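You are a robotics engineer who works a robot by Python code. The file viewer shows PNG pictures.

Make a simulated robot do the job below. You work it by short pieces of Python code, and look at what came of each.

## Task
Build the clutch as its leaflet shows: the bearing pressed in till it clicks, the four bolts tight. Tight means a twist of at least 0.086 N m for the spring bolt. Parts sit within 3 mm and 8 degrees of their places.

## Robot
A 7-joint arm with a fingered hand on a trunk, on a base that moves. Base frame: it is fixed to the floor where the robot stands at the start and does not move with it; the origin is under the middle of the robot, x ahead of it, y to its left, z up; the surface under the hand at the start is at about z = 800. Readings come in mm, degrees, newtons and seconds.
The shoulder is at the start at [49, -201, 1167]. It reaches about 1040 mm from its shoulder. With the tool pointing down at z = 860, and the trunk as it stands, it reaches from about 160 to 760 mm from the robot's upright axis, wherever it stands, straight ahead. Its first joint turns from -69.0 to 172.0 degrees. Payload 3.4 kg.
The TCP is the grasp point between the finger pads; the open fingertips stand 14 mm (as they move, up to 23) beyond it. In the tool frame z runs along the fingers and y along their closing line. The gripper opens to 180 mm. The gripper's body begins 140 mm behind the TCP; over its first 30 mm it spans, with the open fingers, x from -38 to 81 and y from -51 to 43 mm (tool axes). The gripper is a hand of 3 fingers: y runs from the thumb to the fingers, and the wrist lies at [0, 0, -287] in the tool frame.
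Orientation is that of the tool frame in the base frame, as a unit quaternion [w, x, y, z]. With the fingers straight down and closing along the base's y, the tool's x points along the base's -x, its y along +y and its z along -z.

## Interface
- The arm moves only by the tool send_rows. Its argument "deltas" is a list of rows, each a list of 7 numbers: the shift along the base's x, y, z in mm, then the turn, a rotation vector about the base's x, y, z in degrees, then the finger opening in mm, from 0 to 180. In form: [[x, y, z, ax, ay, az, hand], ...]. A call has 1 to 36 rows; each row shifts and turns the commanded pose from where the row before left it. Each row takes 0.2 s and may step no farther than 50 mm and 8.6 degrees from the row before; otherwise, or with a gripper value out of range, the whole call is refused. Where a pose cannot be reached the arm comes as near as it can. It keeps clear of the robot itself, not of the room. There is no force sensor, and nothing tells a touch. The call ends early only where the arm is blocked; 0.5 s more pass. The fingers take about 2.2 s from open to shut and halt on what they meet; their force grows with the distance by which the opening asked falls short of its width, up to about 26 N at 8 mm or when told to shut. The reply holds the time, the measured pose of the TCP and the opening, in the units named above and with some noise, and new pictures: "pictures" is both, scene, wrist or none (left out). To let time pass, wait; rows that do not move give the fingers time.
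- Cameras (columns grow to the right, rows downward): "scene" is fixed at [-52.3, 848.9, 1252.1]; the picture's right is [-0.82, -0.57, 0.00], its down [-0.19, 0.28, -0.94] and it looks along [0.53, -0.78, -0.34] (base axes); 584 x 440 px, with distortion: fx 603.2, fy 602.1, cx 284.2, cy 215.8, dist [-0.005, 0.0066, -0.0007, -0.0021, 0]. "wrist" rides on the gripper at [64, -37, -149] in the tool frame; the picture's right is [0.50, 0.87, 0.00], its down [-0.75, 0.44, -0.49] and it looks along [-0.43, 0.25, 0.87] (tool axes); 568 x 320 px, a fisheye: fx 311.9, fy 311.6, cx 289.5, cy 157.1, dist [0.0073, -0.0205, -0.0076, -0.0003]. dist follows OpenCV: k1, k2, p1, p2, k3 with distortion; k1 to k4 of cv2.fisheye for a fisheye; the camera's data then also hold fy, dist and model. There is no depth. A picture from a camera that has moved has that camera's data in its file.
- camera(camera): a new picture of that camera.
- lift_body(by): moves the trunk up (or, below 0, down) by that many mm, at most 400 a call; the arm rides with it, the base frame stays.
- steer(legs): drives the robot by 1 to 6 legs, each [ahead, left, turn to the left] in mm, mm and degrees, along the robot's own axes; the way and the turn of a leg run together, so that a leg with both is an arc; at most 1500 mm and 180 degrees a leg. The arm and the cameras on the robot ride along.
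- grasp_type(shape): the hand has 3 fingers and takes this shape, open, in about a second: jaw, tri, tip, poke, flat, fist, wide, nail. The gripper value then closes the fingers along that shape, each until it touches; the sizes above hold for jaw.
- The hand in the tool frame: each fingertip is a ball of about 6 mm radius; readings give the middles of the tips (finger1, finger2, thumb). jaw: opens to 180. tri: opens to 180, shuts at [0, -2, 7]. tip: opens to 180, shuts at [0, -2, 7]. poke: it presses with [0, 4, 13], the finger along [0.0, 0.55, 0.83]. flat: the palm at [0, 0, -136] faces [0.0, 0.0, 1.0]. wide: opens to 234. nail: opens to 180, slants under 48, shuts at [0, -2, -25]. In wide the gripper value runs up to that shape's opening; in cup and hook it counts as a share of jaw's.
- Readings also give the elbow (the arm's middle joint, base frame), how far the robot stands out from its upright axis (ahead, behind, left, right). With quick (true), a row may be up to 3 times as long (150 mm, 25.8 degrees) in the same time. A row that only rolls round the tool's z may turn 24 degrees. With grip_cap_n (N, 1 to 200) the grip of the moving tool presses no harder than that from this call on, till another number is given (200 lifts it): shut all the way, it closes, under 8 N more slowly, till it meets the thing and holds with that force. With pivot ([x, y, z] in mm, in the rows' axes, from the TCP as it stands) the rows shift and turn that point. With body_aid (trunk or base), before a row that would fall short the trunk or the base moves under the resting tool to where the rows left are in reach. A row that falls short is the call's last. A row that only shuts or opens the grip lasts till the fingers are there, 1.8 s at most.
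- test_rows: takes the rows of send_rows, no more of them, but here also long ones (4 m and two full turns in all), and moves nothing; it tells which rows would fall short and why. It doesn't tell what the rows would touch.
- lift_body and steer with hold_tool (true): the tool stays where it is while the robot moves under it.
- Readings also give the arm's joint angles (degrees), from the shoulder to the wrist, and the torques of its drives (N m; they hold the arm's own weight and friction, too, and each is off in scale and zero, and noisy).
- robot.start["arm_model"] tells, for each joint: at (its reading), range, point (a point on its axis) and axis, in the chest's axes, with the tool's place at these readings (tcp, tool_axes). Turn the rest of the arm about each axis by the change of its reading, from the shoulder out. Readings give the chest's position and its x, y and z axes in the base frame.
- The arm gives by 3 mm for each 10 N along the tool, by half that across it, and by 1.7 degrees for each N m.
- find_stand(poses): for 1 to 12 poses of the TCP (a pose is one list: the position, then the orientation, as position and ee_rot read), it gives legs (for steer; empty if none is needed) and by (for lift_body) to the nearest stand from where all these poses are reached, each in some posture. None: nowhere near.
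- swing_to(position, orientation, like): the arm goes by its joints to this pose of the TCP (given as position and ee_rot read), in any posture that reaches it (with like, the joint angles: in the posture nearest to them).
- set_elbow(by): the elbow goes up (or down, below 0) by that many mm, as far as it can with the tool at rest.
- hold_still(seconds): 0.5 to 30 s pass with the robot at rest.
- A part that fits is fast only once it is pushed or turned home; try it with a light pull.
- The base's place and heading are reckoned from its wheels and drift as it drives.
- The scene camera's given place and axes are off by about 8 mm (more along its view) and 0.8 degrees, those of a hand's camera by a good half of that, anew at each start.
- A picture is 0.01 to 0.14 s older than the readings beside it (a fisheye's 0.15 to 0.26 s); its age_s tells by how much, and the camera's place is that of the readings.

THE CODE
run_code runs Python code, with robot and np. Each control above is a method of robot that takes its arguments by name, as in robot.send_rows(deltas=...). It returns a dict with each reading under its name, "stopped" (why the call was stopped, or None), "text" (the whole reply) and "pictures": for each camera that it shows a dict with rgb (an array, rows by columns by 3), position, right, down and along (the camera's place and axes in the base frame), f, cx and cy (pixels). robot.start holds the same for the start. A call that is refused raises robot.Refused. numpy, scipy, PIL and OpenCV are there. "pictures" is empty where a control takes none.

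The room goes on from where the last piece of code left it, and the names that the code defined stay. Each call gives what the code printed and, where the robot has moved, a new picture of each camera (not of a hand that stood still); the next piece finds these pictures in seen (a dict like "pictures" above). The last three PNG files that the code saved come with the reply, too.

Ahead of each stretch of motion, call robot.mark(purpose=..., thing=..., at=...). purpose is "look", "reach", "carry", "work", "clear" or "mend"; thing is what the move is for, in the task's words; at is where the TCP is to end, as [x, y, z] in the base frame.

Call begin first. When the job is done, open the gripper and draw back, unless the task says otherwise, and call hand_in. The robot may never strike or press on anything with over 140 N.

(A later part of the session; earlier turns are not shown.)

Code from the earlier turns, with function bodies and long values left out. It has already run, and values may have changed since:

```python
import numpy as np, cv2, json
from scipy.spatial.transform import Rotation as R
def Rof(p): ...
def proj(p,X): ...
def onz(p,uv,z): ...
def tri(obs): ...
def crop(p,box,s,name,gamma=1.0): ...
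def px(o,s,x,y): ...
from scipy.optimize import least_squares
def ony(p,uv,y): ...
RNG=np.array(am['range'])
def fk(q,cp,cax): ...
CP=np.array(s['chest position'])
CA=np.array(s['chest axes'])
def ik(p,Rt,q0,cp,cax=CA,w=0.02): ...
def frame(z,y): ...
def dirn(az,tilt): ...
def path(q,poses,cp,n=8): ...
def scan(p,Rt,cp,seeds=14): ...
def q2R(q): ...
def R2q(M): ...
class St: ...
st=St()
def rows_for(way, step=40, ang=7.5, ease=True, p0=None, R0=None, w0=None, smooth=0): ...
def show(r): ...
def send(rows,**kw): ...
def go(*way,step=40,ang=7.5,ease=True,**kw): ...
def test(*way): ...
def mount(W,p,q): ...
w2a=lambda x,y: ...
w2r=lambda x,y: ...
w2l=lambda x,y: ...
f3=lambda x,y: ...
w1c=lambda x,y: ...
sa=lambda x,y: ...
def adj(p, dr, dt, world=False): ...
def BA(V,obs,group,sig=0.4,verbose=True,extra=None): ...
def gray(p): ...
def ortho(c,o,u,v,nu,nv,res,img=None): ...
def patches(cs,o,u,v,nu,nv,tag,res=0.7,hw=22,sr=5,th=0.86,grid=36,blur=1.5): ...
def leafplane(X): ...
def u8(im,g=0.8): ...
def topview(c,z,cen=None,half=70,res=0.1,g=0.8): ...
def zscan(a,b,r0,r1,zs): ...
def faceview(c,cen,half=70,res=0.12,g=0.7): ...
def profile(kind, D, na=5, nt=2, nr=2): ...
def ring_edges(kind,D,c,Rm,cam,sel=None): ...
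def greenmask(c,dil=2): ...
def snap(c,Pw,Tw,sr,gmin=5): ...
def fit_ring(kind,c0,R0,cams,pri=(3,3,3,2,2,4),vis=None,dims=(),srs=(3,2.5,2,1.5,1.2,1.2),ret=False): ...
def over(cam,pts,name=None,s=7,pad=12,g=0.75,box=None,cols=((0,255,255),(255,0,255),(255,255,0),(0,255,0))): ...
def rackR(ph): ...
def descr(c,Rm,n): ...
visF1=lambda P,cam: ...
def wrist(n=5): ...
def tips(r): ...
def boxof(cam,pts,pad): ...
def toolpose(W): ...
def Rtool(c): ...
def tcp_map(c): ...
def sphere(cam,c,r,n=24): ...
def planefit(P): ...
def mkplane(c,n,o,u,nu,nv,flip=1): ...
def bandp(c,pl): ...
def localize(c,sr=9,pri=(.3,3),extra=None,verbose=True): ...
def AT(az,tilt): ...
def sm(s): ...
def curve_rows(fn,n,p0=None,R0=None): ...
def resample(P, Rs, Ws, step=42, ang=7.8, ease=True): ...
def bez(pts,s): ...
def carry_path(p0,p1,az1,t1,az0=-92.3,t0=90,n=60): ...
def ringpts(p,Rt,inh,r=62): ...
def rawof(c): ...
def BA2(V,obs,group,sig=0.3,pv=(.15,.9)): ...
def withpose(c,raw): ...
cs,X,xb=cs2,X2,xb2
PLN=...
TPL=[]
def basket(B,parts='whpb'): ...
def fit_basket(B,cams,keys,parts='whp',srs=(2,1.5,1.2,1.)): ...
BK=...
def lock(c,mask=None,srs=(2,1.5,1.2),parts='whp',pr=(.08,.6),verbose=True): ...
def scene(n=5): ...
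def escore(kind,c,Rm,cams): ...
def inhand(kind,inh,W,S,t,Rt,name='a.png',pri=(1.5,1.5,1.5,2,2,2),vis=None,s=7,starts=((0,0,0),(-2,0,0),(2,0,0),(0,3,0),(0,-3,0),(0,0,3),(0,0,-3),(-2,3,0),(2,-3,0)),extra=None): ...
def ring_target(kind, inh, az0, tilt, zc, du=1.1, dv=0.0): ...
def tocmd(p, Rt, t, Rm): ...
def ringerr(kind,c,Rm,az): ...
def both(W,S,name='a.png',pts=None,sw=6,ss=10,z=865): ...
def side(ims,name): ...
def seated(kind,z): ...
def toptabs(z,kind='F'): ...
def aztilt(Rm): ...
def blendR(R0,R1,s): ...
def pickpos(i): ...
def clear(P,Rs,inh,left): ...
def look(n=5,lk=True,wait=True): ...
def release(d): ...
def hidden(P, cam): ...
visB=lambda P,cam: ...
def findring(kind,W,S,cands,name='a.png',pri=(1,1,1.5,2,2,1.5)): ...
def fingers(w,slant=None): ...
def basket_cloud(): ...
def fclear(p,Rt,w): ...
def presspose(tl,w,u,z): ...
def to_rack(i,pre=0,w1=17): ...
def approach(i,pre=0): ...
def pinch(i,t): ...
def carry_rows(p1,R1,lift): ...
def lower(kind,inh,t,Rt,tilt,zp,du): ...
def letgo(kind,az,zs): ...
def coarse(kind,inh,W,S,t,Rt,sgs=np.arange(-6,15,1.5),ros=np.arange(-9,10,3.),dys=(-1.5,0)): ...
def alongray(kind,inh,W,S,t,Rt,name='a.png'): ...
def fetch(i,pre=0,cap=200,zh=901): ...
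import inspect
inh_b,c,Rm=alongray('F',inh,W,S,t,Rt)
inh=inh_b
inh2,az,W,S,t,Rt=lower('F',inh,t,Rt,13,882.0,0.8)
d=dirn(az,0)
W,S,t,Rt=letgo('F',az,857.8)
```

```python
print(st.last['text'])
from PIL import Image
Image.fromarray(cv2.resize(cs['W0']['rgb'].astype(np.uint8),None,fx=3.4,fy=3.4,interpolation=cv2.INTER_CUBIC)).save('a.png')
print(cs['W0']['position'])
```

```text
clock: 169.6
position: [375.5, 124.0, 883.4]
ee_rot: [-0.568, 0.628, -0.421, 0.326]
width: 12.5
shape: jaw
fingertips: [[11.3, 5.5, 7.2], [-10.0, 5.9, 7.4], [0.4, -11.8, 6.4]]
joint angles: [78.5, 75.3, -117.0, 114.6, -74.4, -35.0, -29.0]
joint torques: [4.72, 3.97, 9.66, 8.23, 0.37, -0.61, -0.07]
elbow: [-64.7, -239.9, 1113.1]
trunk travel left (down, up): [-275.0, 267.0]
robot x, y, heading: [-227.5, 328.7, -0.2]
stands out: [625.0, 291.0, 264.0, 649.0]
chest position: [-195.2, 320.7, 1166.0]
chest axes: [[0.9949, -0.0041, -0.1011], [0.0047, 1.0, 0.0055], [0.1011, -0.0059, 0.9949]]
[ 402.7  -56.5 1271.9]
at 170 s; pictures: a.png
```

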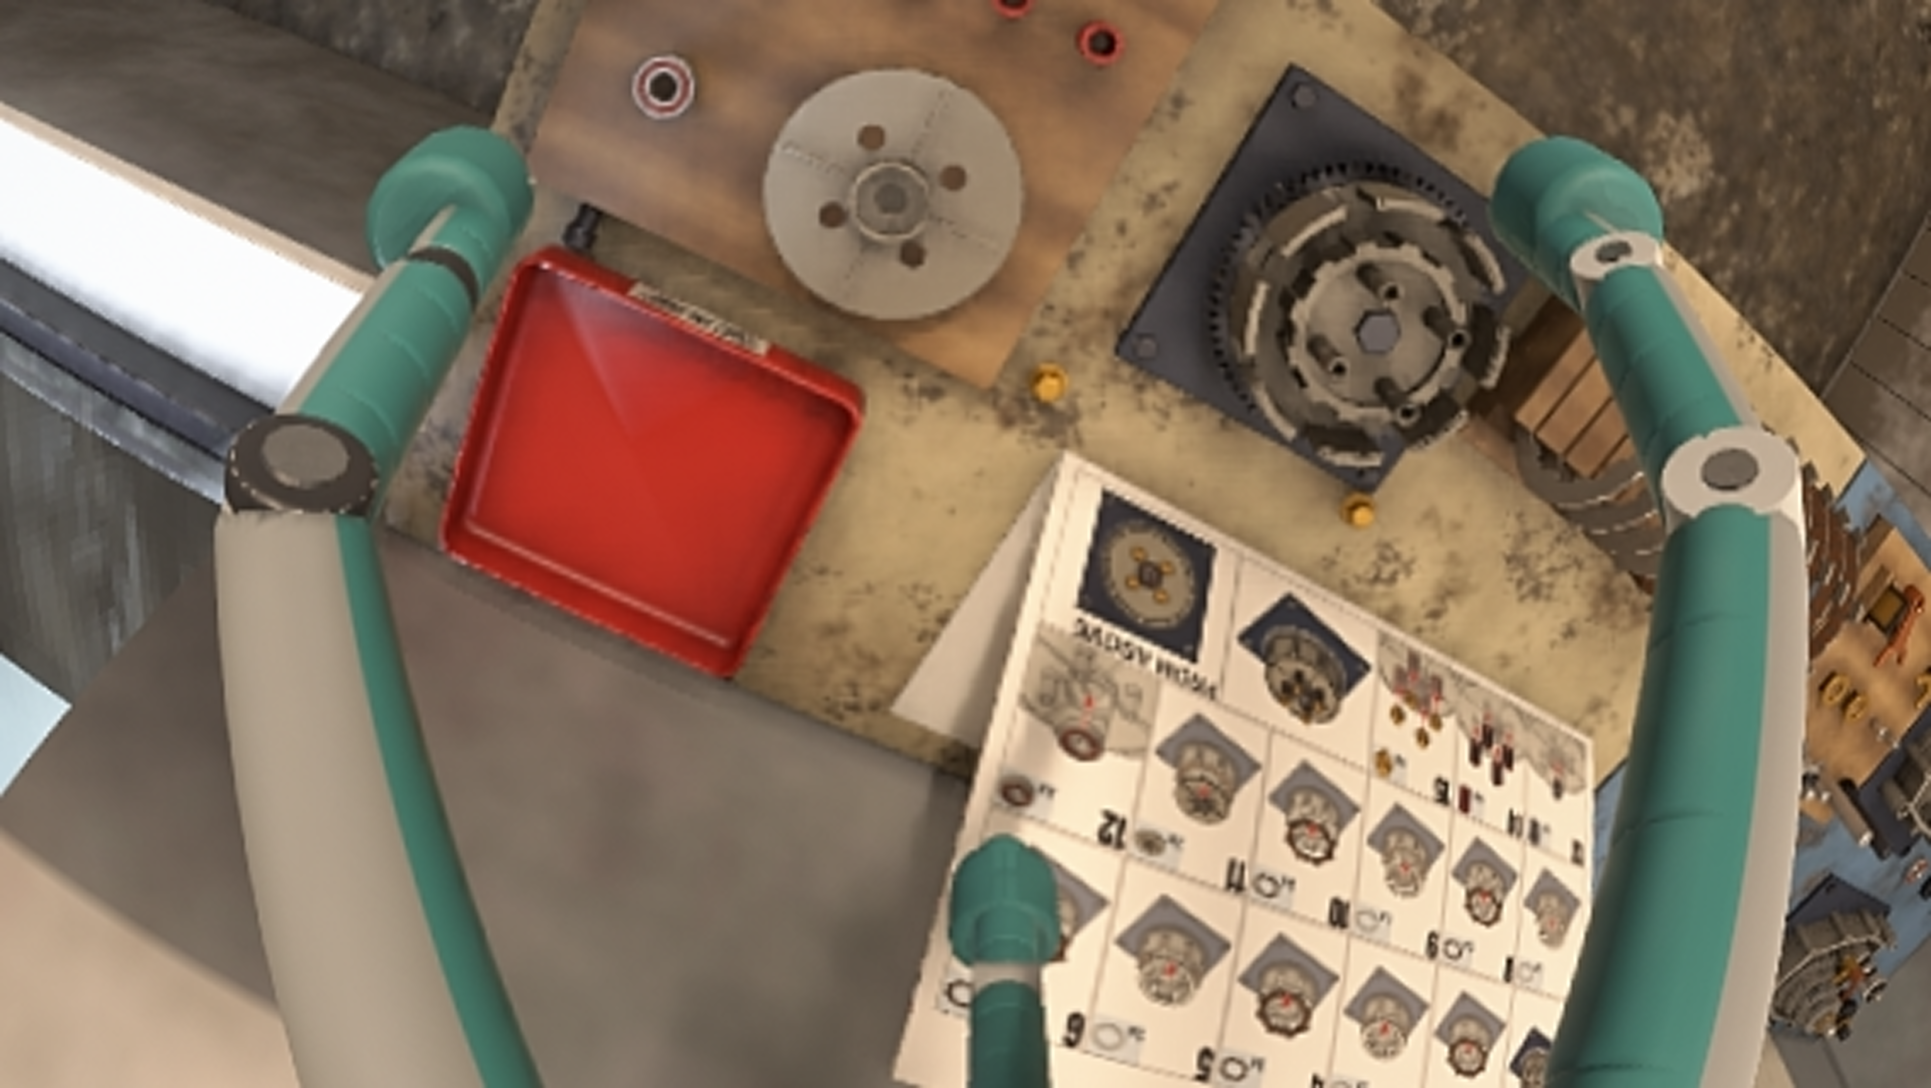

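```python
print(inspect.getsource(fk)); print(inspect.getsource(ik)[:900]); print(RNG.T); print(CP,CA)
print(robot.start['text'][:1200])
pts={'basket':(440,157,885),'pp':(501,-43,838),'brg':(504,-155,830),'push':(589,-160,810),'spr1':(402,-5,840),'spr4':(402,-105,840),'b1':(346,216,820),'b2':(526,236,820),'b3':(570,65,820),'b4':(636,-224,820)}
for bx,by in((0,0),(-60,100),(-100,100),(-60,160)):
    print('stand',bx,by)
    for k,p in pts.items():
        o=scan(p,AT(0,90),CP+[bx,by,0],seeds=5)
        print('  ',k,(round(o[0][0]),np.round(o[0][1])) if o else None)
```

```text
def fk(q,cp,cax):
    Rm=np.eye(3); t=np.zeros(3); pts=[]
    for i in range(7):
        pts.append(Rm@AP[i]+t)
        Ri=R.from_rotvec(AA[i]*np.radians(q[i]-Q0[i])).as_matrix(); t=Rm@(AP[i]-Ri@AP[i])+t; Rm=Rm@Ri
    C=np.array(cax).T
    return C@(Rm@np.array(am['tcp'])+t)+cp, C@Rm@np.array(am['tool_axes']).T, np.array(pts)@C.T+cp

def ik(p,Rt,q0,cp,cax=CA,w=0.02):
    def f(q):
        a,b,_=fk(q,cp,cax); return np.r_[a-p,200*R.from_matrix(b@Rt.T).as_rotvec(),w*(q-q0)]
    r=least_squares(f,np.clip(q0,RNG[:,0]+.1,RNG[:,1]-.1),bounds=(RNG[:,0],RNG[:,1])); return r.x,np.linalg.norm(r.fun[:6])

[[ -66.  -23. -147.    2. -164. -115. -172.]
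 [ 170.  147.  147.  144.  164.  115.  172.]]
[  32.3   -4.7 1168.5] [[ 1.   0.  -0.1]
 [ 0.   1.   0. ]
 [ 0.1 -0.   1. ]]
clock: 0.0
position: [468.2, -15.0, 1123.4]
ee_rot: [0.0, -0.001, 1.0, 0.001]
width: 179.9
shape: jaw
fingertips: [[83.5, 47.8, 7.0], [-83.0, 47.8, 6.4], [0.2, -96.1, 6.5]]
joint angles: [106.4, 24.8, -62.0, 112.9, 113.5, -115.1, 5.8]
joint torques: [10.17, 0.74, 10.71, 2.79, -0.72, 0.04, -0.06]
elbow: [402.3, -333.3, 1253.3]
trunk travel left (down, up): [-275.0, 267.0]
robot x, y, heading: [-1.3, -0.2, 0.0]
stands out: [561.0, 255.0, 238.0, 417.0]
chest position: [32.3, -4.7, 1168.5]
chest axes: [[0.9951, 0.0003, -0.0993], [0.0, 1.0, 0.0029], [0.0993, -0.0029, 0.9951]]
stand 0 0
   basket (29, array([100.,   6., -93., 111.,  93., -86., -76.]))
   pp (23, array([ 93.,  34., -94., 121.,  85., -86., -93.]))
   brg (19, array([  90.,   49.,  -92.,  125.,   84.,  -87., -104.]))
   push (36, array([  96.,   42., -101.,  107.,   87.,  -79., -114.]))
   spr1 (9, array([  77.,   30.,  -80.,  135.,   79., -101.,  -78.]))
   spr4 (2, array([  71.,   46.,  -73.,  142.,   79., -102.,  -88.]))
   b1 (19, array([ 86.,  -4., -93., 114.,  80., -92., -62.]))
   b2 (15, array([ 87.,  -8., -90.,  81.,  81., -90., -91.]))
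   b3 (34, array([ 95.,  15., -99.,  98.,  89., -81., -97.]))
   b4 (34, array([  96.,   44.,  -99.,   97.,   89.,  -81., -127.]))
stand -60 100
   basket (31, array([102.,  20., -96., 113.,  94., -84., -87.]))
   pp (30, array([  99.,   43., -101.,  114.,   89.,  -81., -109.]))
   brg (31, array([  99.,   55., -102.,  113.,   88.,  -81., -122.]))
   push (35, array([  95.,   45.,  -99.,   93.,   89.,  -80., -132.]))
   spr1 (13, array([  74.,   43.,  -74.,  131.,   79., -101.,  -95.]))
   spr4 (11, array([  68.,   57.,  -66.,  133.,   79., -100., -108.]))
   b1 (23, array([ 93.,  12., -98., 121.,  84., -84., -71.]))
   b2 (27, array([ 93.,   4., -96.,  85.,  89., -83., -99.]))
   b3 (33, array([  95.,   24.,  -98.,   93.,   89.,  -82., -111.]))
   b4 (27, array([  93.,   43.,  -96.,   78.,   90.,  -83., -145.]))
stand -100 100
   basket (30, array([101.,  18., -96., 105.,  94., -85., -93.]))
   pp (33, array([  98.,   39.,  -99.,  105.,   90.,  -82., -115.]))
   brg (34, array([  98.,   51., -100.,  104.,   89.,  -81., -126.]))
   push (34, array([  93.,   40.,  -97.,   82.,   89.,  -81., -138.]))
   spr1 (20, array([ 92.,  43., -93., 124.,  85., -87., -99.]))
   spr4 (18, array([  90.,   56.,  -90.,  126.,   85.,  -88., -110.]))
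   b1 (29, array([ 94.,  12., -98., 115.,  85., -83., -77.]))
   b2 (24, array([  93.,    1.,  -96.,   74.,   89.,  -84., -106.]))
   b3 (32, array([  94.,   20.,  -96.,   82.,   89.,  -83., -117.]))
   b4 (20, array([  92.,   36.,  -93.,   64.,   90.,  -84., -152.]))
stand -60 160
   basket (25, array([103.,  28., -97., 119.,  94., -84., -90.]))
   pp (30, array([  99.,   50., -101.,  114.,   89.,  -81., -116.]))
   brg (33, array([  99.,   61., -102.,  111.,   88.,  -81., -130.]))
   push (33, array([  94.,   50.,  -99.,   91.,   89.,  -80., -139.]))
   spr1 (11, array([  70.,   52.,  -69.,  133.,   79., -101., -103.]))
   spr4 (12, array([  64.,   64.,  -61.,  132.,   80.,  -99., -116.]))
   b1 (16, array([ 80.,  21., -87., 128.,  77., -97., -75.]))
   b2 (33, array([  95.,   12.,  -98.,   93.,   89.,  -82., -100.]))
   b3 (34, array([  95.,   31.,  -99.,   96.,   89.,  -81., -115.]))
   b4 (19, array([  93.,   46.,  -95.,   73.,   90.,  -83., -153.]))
at 170 s; pictures: none, as the robot has not moved
```

```python
print({k:{a:(np.round(b,1) if not hasattr(b,'shape') or np.size(b)<10 else b.shape) for a,b in v.items()} for k,v in PLN.items()})
Pt=np.array([o[4] for o in TPL]); print(len(Pt),Pt.min(0),Pt.max(0))
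W0=cs['W0']
H=onz(W0,np.array([px((0,0),3.4,*u) for u in[(871,137),(953,178),(911,254),(832,214)]]),835); print(H,H.mean(0),np.degrees(np.arctan2(*(H-H.mean(0))[:,[1,0]].T)))
def path(pts,R1,w1,wfrom=.0,wto=1.,rfrom=0.,rto=1.,n=60,R0=None,w0=None,p0=None):
    R0=st.R if R0 is None else R0; w0=st.w if w0 is None else w0; p0=st.p if p0 is None else p0
    ss=np.linspace(0,1,n); P=[bez([p0]+list(pts),s) for s in ss]
    f=lambda s,a,b: float(np.clip((s-a)/(b-a),0,1))
    Rs=[blendR(R0,R1,f(s,rfrom,rto)) for s in ss]; Ws=[w0+(w1-w0)*f(s,wfrom,wto) for s in ss]
    return P,Rs,Ws
P,Rs,Ws=path([st.p+[-15,-5,45],[365,170,945],[372,184,945]],AT(-90,90),135,wfrom=.45,rfrom=.05)
rows=resample(P,Rs,Ws); rows=rows[0] if isinstance(rows,tuple) else rows
print(len(rows),robot.test_rows(deltas=rows)['text'])
print(min(fclear(p,r,w).min() for p,r,w in zip(P[3:],Rs[3:],Ws[3:])))
```

```text
{'T': {'o': array([ 310. , -240. ,  797.3]), 'u': array([1., 0., 0.]), 'v': array([0., 1., 0.]), 'nu': np.int64(600), 'nv': np.int64(1130)}, 'L': {'o': array([575.9,  87.8, 802.3]), 'u': array([-0.,  1.,  0.]), 'v': array([ 0.5, -0. ,  0.9]), 'nu': np.int64(600), 'nv': np.int64(430)}}
180 [327.5  52.6 797.3] [ 708.7  523.7 1033.3]
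[[482.1 -65.5 835. ]
 [481.1 -27.6 835. ]
 [518.5 -26.9 835. ]
 [519.  -64.4 835. ]] [500.2 -46.1 835. ] [-133.   135.9   46.3  -44.2]
20 every row is in reach
fingertips at the last pose, as now bent (base frame): [[361.0, 189.0, 939.0], [382.0, 189.0, 939.0], [372.0, 171.0, 939.0]]
11.169706711452058
at 170 s; pictures: scene, wrist
```

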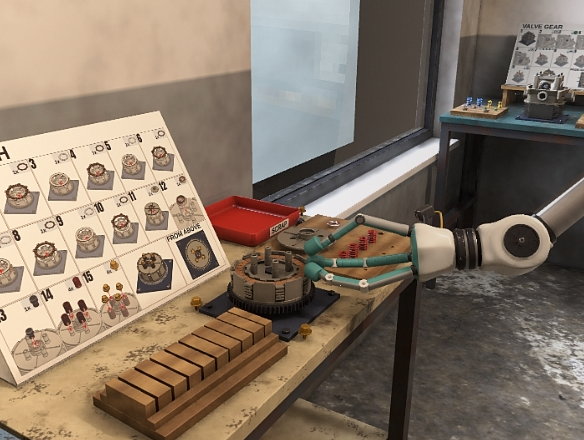

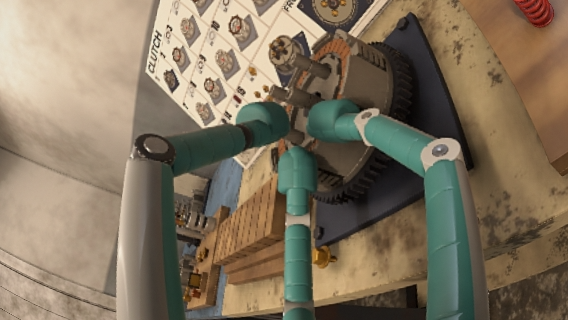

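```python
robot.mark(purpose='reach',thing='pressure plate',at=[499.,-45.,838.])
r=send(rows)
Wa=localize(wrist(4)); ta,Rta=tcp_map(Wa); print('before drive',ta-st.p)
pb=np.array(st.last['position']); xb=np.array(st.last['robot x, y, heading'])
r=robot.steer(legs=[[127.5,-228.5,0.2]]); print(r['text'])
st.last=r
```

```text
t 174.2 pos [371.0, 182.6, 946.8] dp [-1.  -1.4  1.8] dR [-0.   0.1  0.1] w 128.6 q [104.  40. -90. 106.  98. -94. -24.]  
loc 52 [-0.   0.  -0.  -0.  -0.6 -0.4] med 0.10
before drive [ 0.8  1.8 -0.5]
clock: 176.6
position: [501.2, -42.8, 947.8]
ee_rot: [-0.002, 0.002, 1.0, 0.002]
width: 134.5
shape: jaw
fingertips: [[63.9, 37.3, 6.4], [-63.1, 36.1, 7.0], [-0.1, -72.9, 8.3]]
joint angles: [104.1, 39.7, -89.8, 105.4, 97.8, -93.6, -24.1]
joint torques: [11.7, 0.56, 11.89, 4.2, -0.79, 0.09, -0.13]
elbow: [265.5, -321.9, 1210.8]
trunk travel left (down, up): [-272.0, 270.0]
robot x, y, heading: [-101.2, 100.1, -0.1]
stands out: [683.0, 285.0, 262.0, 495.0]
chest position: [-64.7, 95.9, 1166.2]
chest axes: [[0.9947, -0.0034, -0.1024], [0.0038, 1.0, 0.0041], [0.1024, -0.0044, 0.9947]]
at 177 s; pictures: scene, wrist
```

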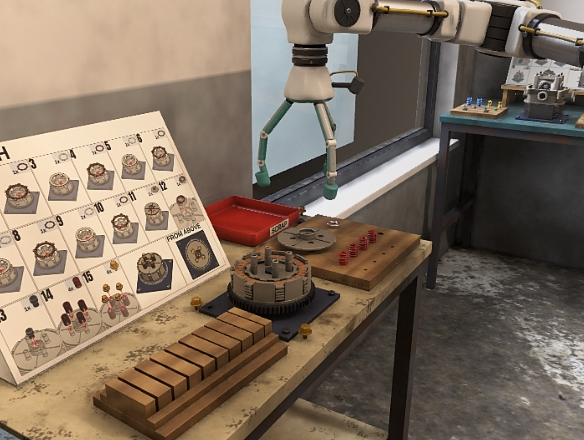

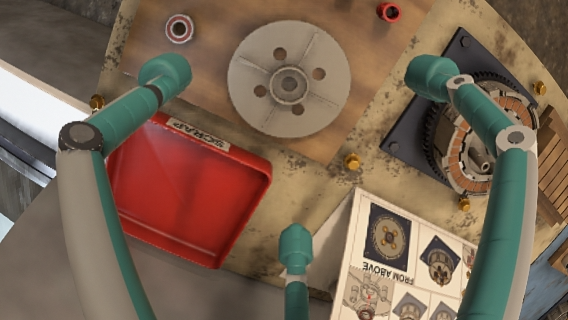

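```python
st.p=st.p+np.array([129.3,-226.5,0]); st.R=R.from_euler('z',0.1,degrees=True).as_matrix()@st.R
Wr=wrist(8); W=localize(Wr,sr=14); S=scene(8); t,Rt=tcp_map(W); print(t,t-st.p,np.degrees(R.from_matrix(Rt@st.R.T).as_rotvec()))
print(W['position'],Wr['position'])
cs['A1']=Wa; cs['A2']=W; S2=S
Pw,Tw,G=basket(BK,'whp')
side([over(W,[Pw],s=4,pad=8),over(S,[Pw],s=6,pad=8)],'a.png')
side([crop(W,(215,10,365,150),7,None,.8),crop(S,(265,210,385,275),7,None,.8)],'b.png')
```

```text
loc 28 [-0.  -0.3 -0.1 -2.1  1.  -3.5] med 0.11
[499.5 -41.2 943.7] [-1.8  1.3 -1.3] [ 0.1  0.2 -0.4]
[ 434.4  -83.6 1096.5] [ 436.5  -84.4 1098.6]
at 177 s; pictures: a.png, b.png
```

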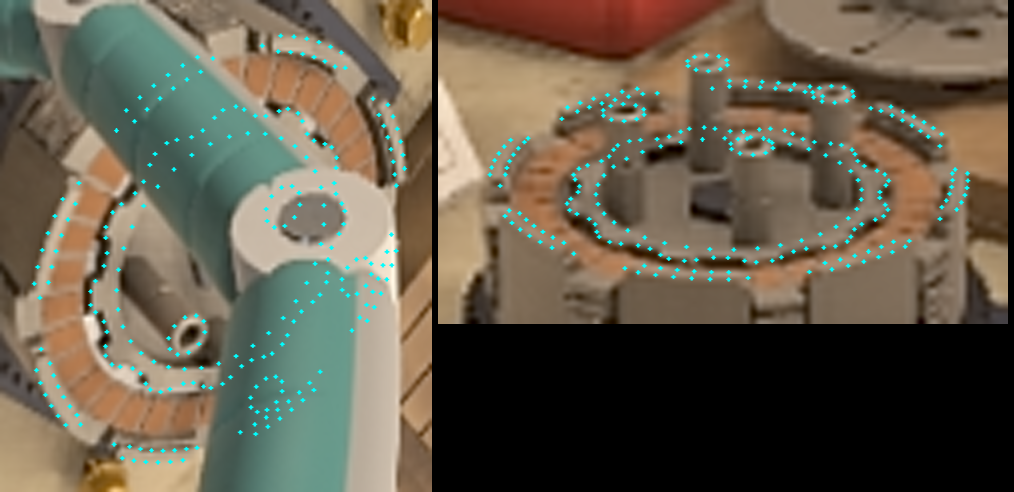

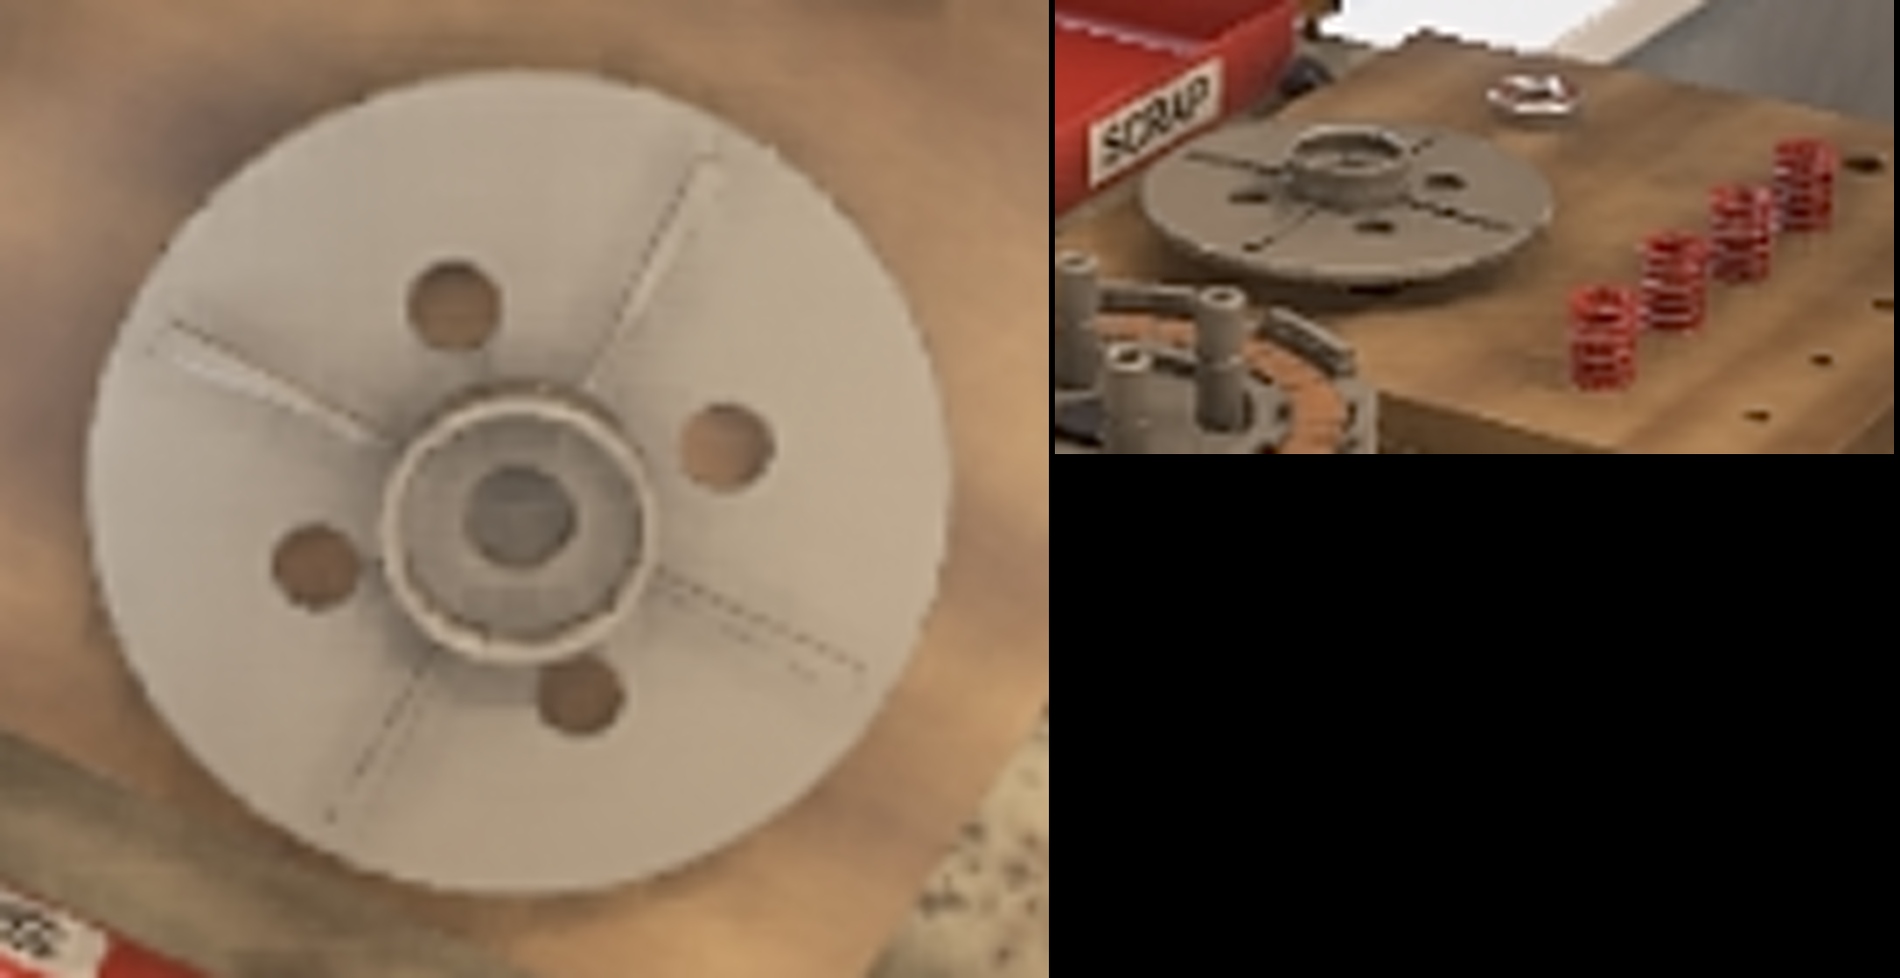

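```python
def circ(c,r,n=40,Rm=np.eye(3),a0=0,a1=360):
    a=np.radians(np.linspace(a0,a1,n,endpoint=False)); return (np.c_[r*np.cos(a),r*np.sin(a),0*a]+c)@Rm.T,np.c_[-np.sin(a),np.cos(a),0*a]@Rm.T
def fitm(model,x0,pri,cams,srs=(3,2,1.3,1.),verbose=True):
    # model(x,cam)->(P,T,weight); edge fit of a few numbers
    x=np.array(x0,float); x0=x.copy(); pri=np.array(pri,float)
    for sr in srs:
        sn=[]
        for c in cams:
            P,T,v=model(x,c); tg,n,w=snap(c,P,T,sr); sn.append((tg,n,w*v))
        def f(x): return np.concatenate([(x-x0)/pri*.4]+[((proj(c,model(x,c)[0])-tg)*n).sum(1)*w for c,(tg,n,w) in zip(cams,sn)])
        rr=least_squares(f,x,loss='cauchy',f_scale=.35,max_nfev=20); x=rr.x
    e=rr.fun[len(x):]; ww=np.concatenate([s[2] for s in sn]); sco=(ww*np.exp(-.5*(e/np.maximum(ww,1e-3)/.3)**2)).sum()
    if verbose:
        with np.printoptions(precision=2,suppress=True): print('fit',x,'score %.0f of %.0f'%(sco,ww.sum()))
    return x,sco
def ppm(x,cam):
    # x: cx,cy,ztop,yaw,tiltx,tilty,R,rh,hb,rbo,rbi,thick
    c=x[:3]; Rm=R.from_rotvec(np.radians([x[4],x[5],0])).as_matrix()@R.from_euler('z',x[3],degrees=True).as_matrix()
    e=(cam['position']-c)@Rm; eh=e[:2]/np.linalg.norm(e[:2]); low=np.hypot(*e[:2])>x[6]; P=[];T=[];V=[]
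    def add(p,t_,v): P.append(p);T.append(t_);V.append(np.broadcast_to(v,len(p)).astype(float))
    p,t_=circ([0,0,0],x[6],90); near=(p[:,:2]@eh)/x[6]*np.hypot(*e[:2])>x[6]; add(p,t_,np.where(near,.5 if e[2]<np.hypot(*e[:2]) else 0,1))
    p,t_=circ([0,0,-x[11]],x[6],90); add(p,t_,near*(1. if e[2]<np.hypot(*e[:2]) else .0))
    for k in range(4):
        a=np.radians(45+90*k); p,t_=circ([27*np.cos(a),27*np.sin(a),0],x[7],20); d=p[:,:2]-[27*np.cos(a),27*np.sin(a)]
        q=p+(e-p)*(x[8]/e[2]); hid=np.min([np.linalg.norm((p+(q-p)*s)[:,:2],axis=1) for s in(0,.3,.6,1)],0)<x[9]+.5
        add(p,t_,~hid*np.where(d@eh>-.3*x[7],1,.4))
    p,t_=circ([0,0,x[8]],x[9],40); add(p,t_,.8); p,t_=circ([0,0,x[8]],x[10],40); add(p,t_,.8)
    return np.vstack(P)@Rm.T+c,np.vstack(T)@Rm.T,np.concatenate(V)
def showm(model,x,cams,name='a.png',ss=None,pad=10):
    ims=[]
    for i,c in enumerate(cams):
        P,T,v=model(x,c); ims.append(over(c,[P[v>0]],s=(ss[i] if ss else 6),pad=pad))
    side(ims,name)
cW=tri([(W,px((215,10),7,519,475)),(S,px((265,210),7,1345-1055,197))]); bW=tri([(W,px((215,10),7,519,530)),(S,px((265,210),7,1347-1055,147))]); print(cW,bW)
xp,_=fitm(ppm,[*cW[0],1.3,0,0,54,6,bW[0][2]-cW[0][2],16.5,14.5,4],[3,3,3,3,1,1,3,1,3,2,2,2],[W,S,cs['W0']])
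showm(ppm,xp,[W,S],ss=(7,12))
```

```text
(array([500. , -46.6, 828.7]), [array([-0.2,  2.5]), array([1.1, 0.4])]) (array([501. , -45.8, 843.5]), [array([-0.1,  0.8]), array([0.3, 0.1])])
fit [501.1  -45.71 831.1    1.71  -0.44  -0.13  54.52   5.73  10.67  16.97  14.74   1.41] score 387 of 535
at 177 s; pictures: a.png
```

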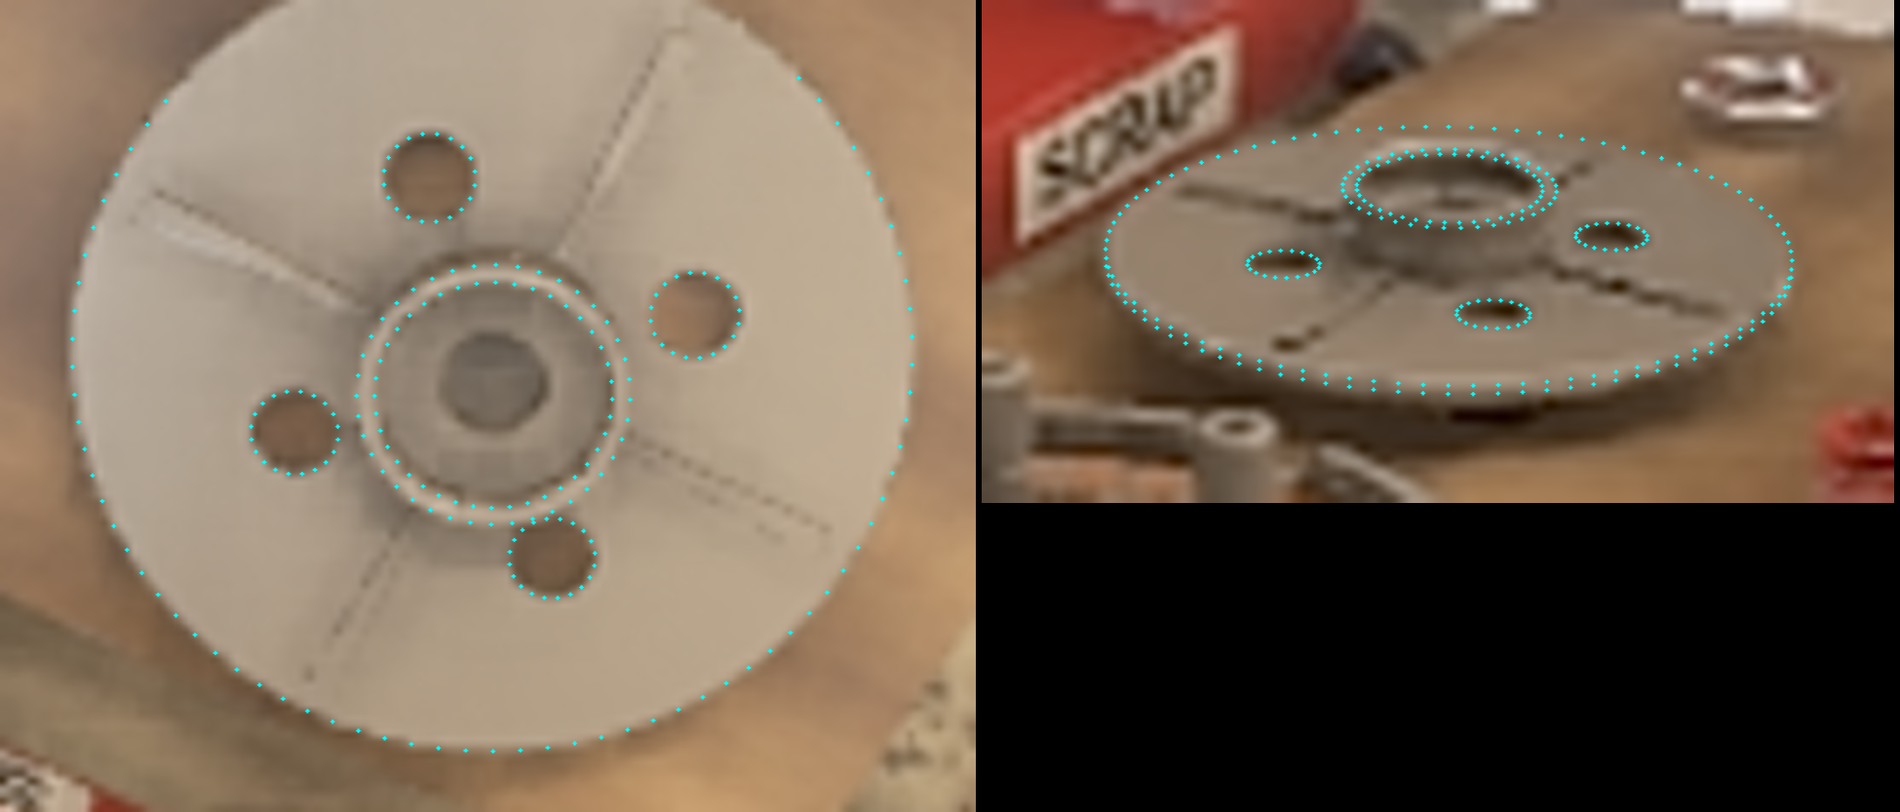

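```python
S=scene(24); S2=S
def stretch(c,box,s,lo=1,hi=99,g=.8):
    im=c['rgb'][box[1]:box[3],box[0]:box[2]].astype(np.float32); a,b=np.percentile(im,[lo,hi]); im=np.clip((im-a)/(b-a),0,1)**g*255
    return np.clip(cv2.resize(im,None,fx=s,fy=s,interpolation=cv2.INTER_CUBIC),0,255).astype(np.uint8)
Image.fromarray(stretch(S,(240,195,440,305),9.5)).save('a.png')
Image.fromarray(stretch(S,(272,222,342,264),26,1,97)).save('b.png')
Image.fromarray(stretch(W,(70,0,430,200),5.3)).save('c.png')
```

```text
at 177 s; pictures: a.png, b.png, c.png
```

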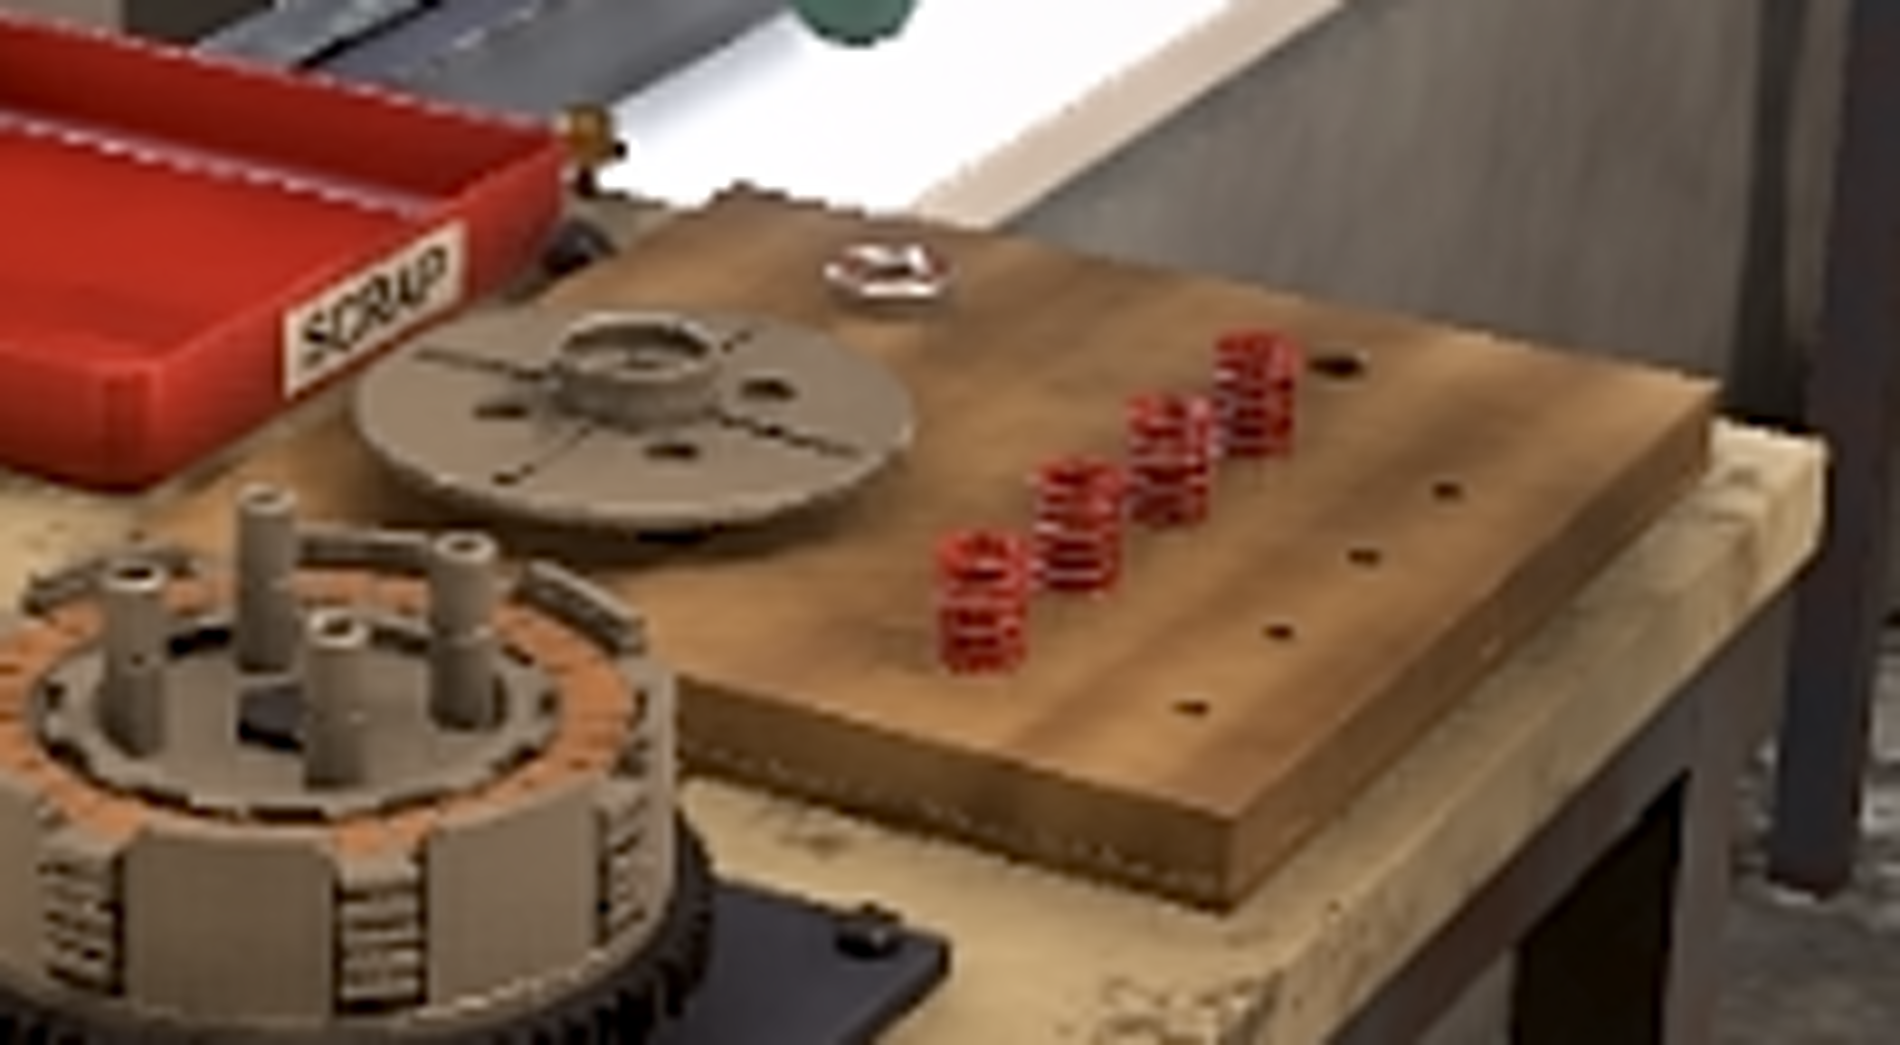

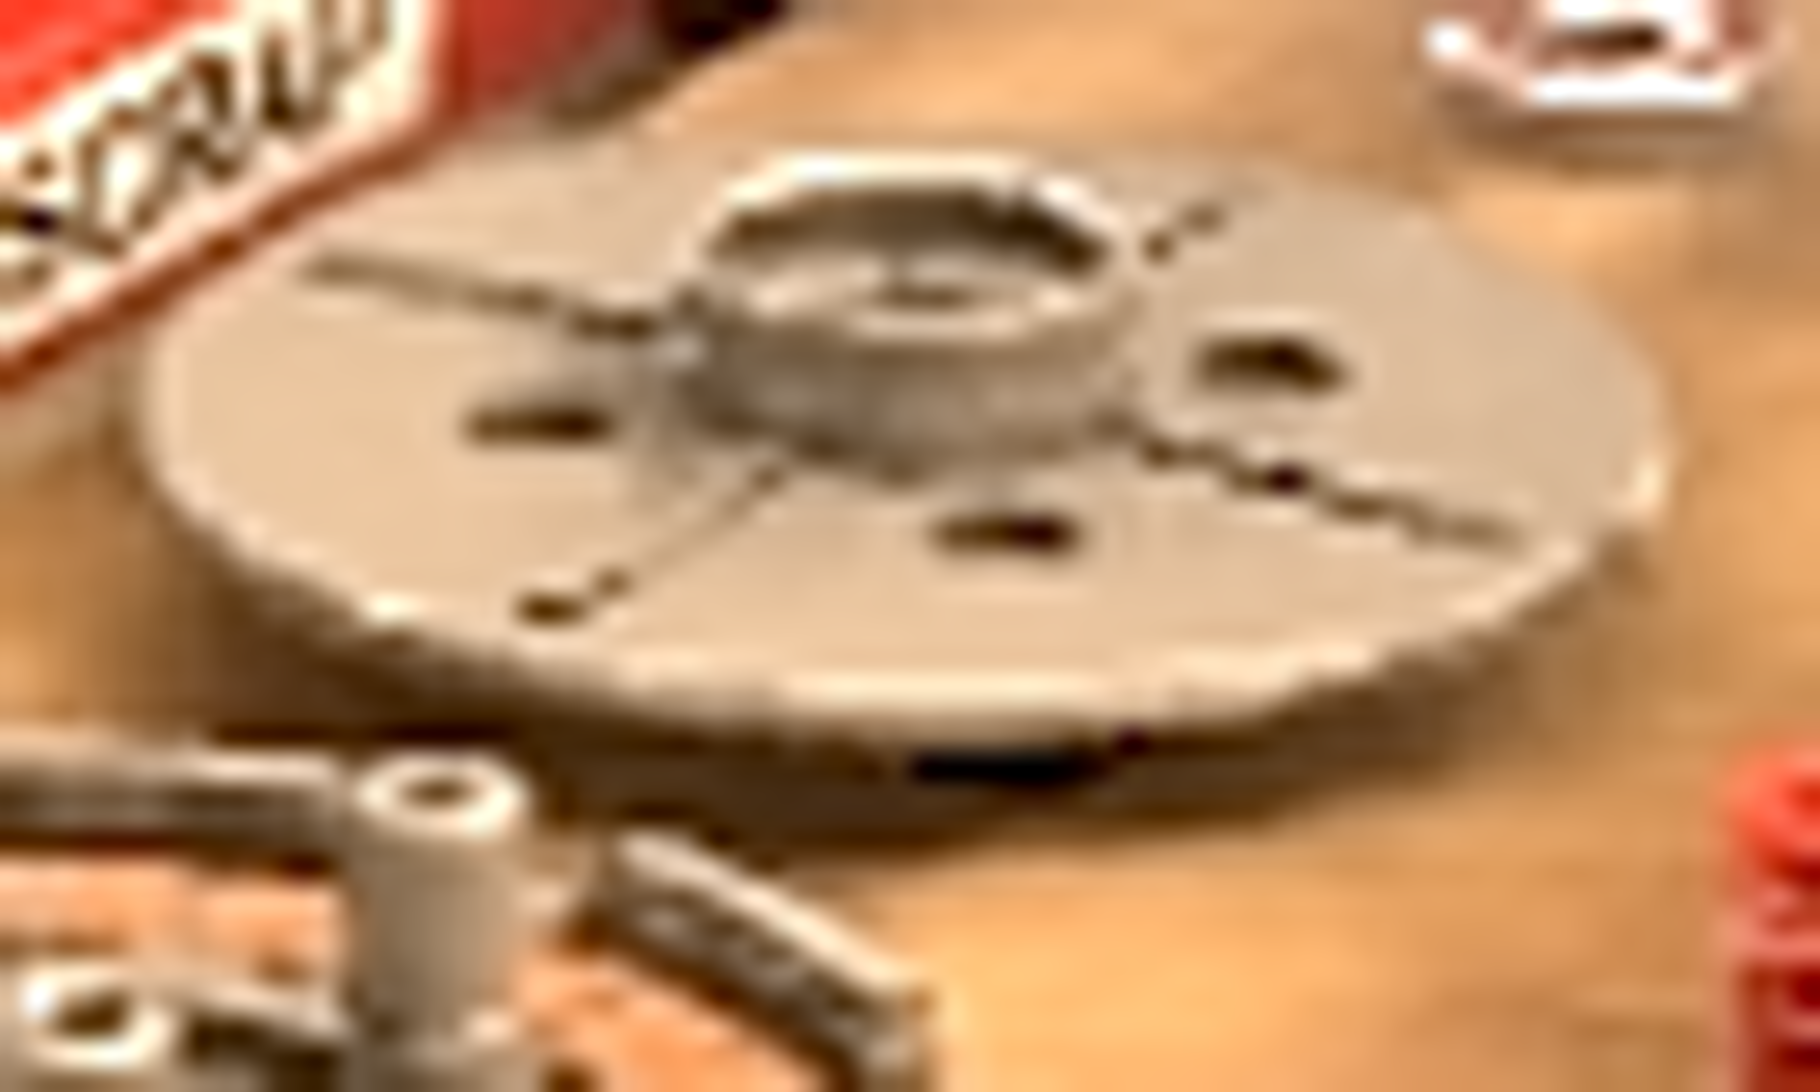

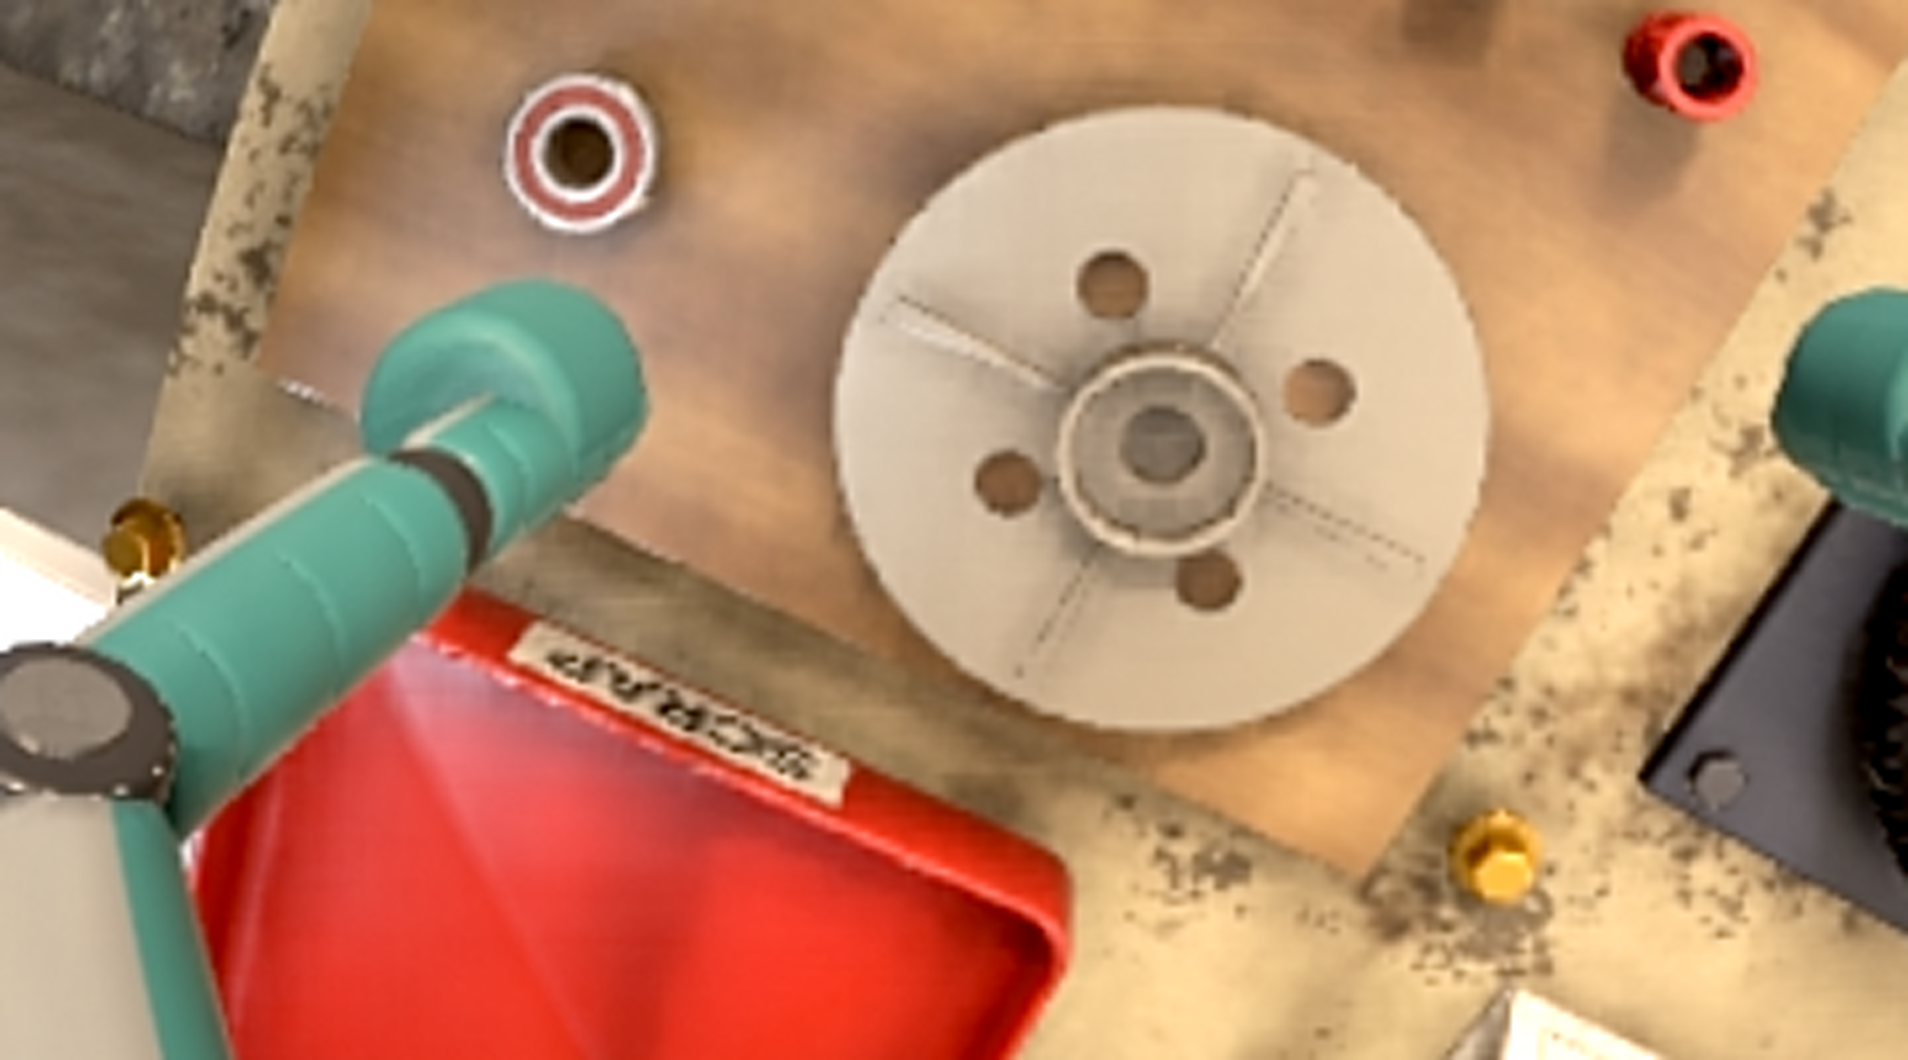

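```python
def line(a,b,n): a=np.array(a,float); b=np.array(b,float); return a+np.linspace(0.04,.96,n)[:,None]*(b-a),np.tile((b-a)/np.linalg.norm(b-a),(n,1))
c1=onz(S,px((240,195),9.5,1235,912)[None],797.3)[0]; print('corner foot',c1)
for z in(815,816,817): print(z,onz(S,np.array([px((240,195),9.5,*u) for u in[(1235,820),(1722,384),(738,186)]]),z)[:,:2].tolist(),onz(W,np.array([px((70,0),5.3,*u) for u in[(1362,880),(255,366)]]),z)[:,:2].tolist())
def boardc(x):
    Rm=R.from_euler('z',x[3],degrees=True).as_matrix(); return np.array([[a*x[4],b*x[5],0] for a,b in((-1,1),(-1,-1),(1,-1),(1,1))])@Rm.T+x[:3]
def boardm(x,cam):
    C=boardc(x); L=[line(C[i],C[(i+1)%4],30) for i in range(4)]; P=np.vstack([l[0] for l in L]); T=np.vstack([l[1] for l in L]); v=np.ones(120)
    if cam['model']!='fisheye': v[:]=(P[:,0]<420)|(P[:,1]<-150)
    return P,T,v
xb,_=fitm(boardm,[452,-82,816,1.5,112,122],[5,5,3,2,5,5],[W,S,cs['W0'],Wa],srs=(6,4,2,1.3)); print(boardc(xb))
showm(boardm,xb,[W,S],ss=(2.5,4))
```

```text
corner foot [334.   25.9 797.3]
815 [[334.75717723634057, 26.538875947415022], [342.7742609034489, -216.05033112663205], [572.3254687591286, -205.56476708231685]] [[564.2077106021968, 36.54001162544634], [570.9659313533427, -204.49966842996753]]
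816 [[333.88596242621827, 28.438038993348414], [341.8844744273036, -213.58920740751], [570.9039242841271, -203.12793329224905]] [[563.7464876819346, 36.11323346061184], [570.480698060913, -204.07008918382297]]
817 [[333.01474761609603, 30.337202039281806], [340.99468795115826, -211.1280836883882], [569.4823798091256, -200.69109950218103]] [[563.2852647616724, 35.68645529577735], [569.9954647684832, -203.64050993767842]]
fit [452.11 -83.58 817.07   2.06 115.02 123.68] score 95 of 118
[[ 332.7   35.9  817.1]
 [ 341.6 -211.3  817.1]
 [ 571.5 -203.   817.1]
 [ 562.6   44.2  817.1]]
at 177 s; pictures: a.png
```

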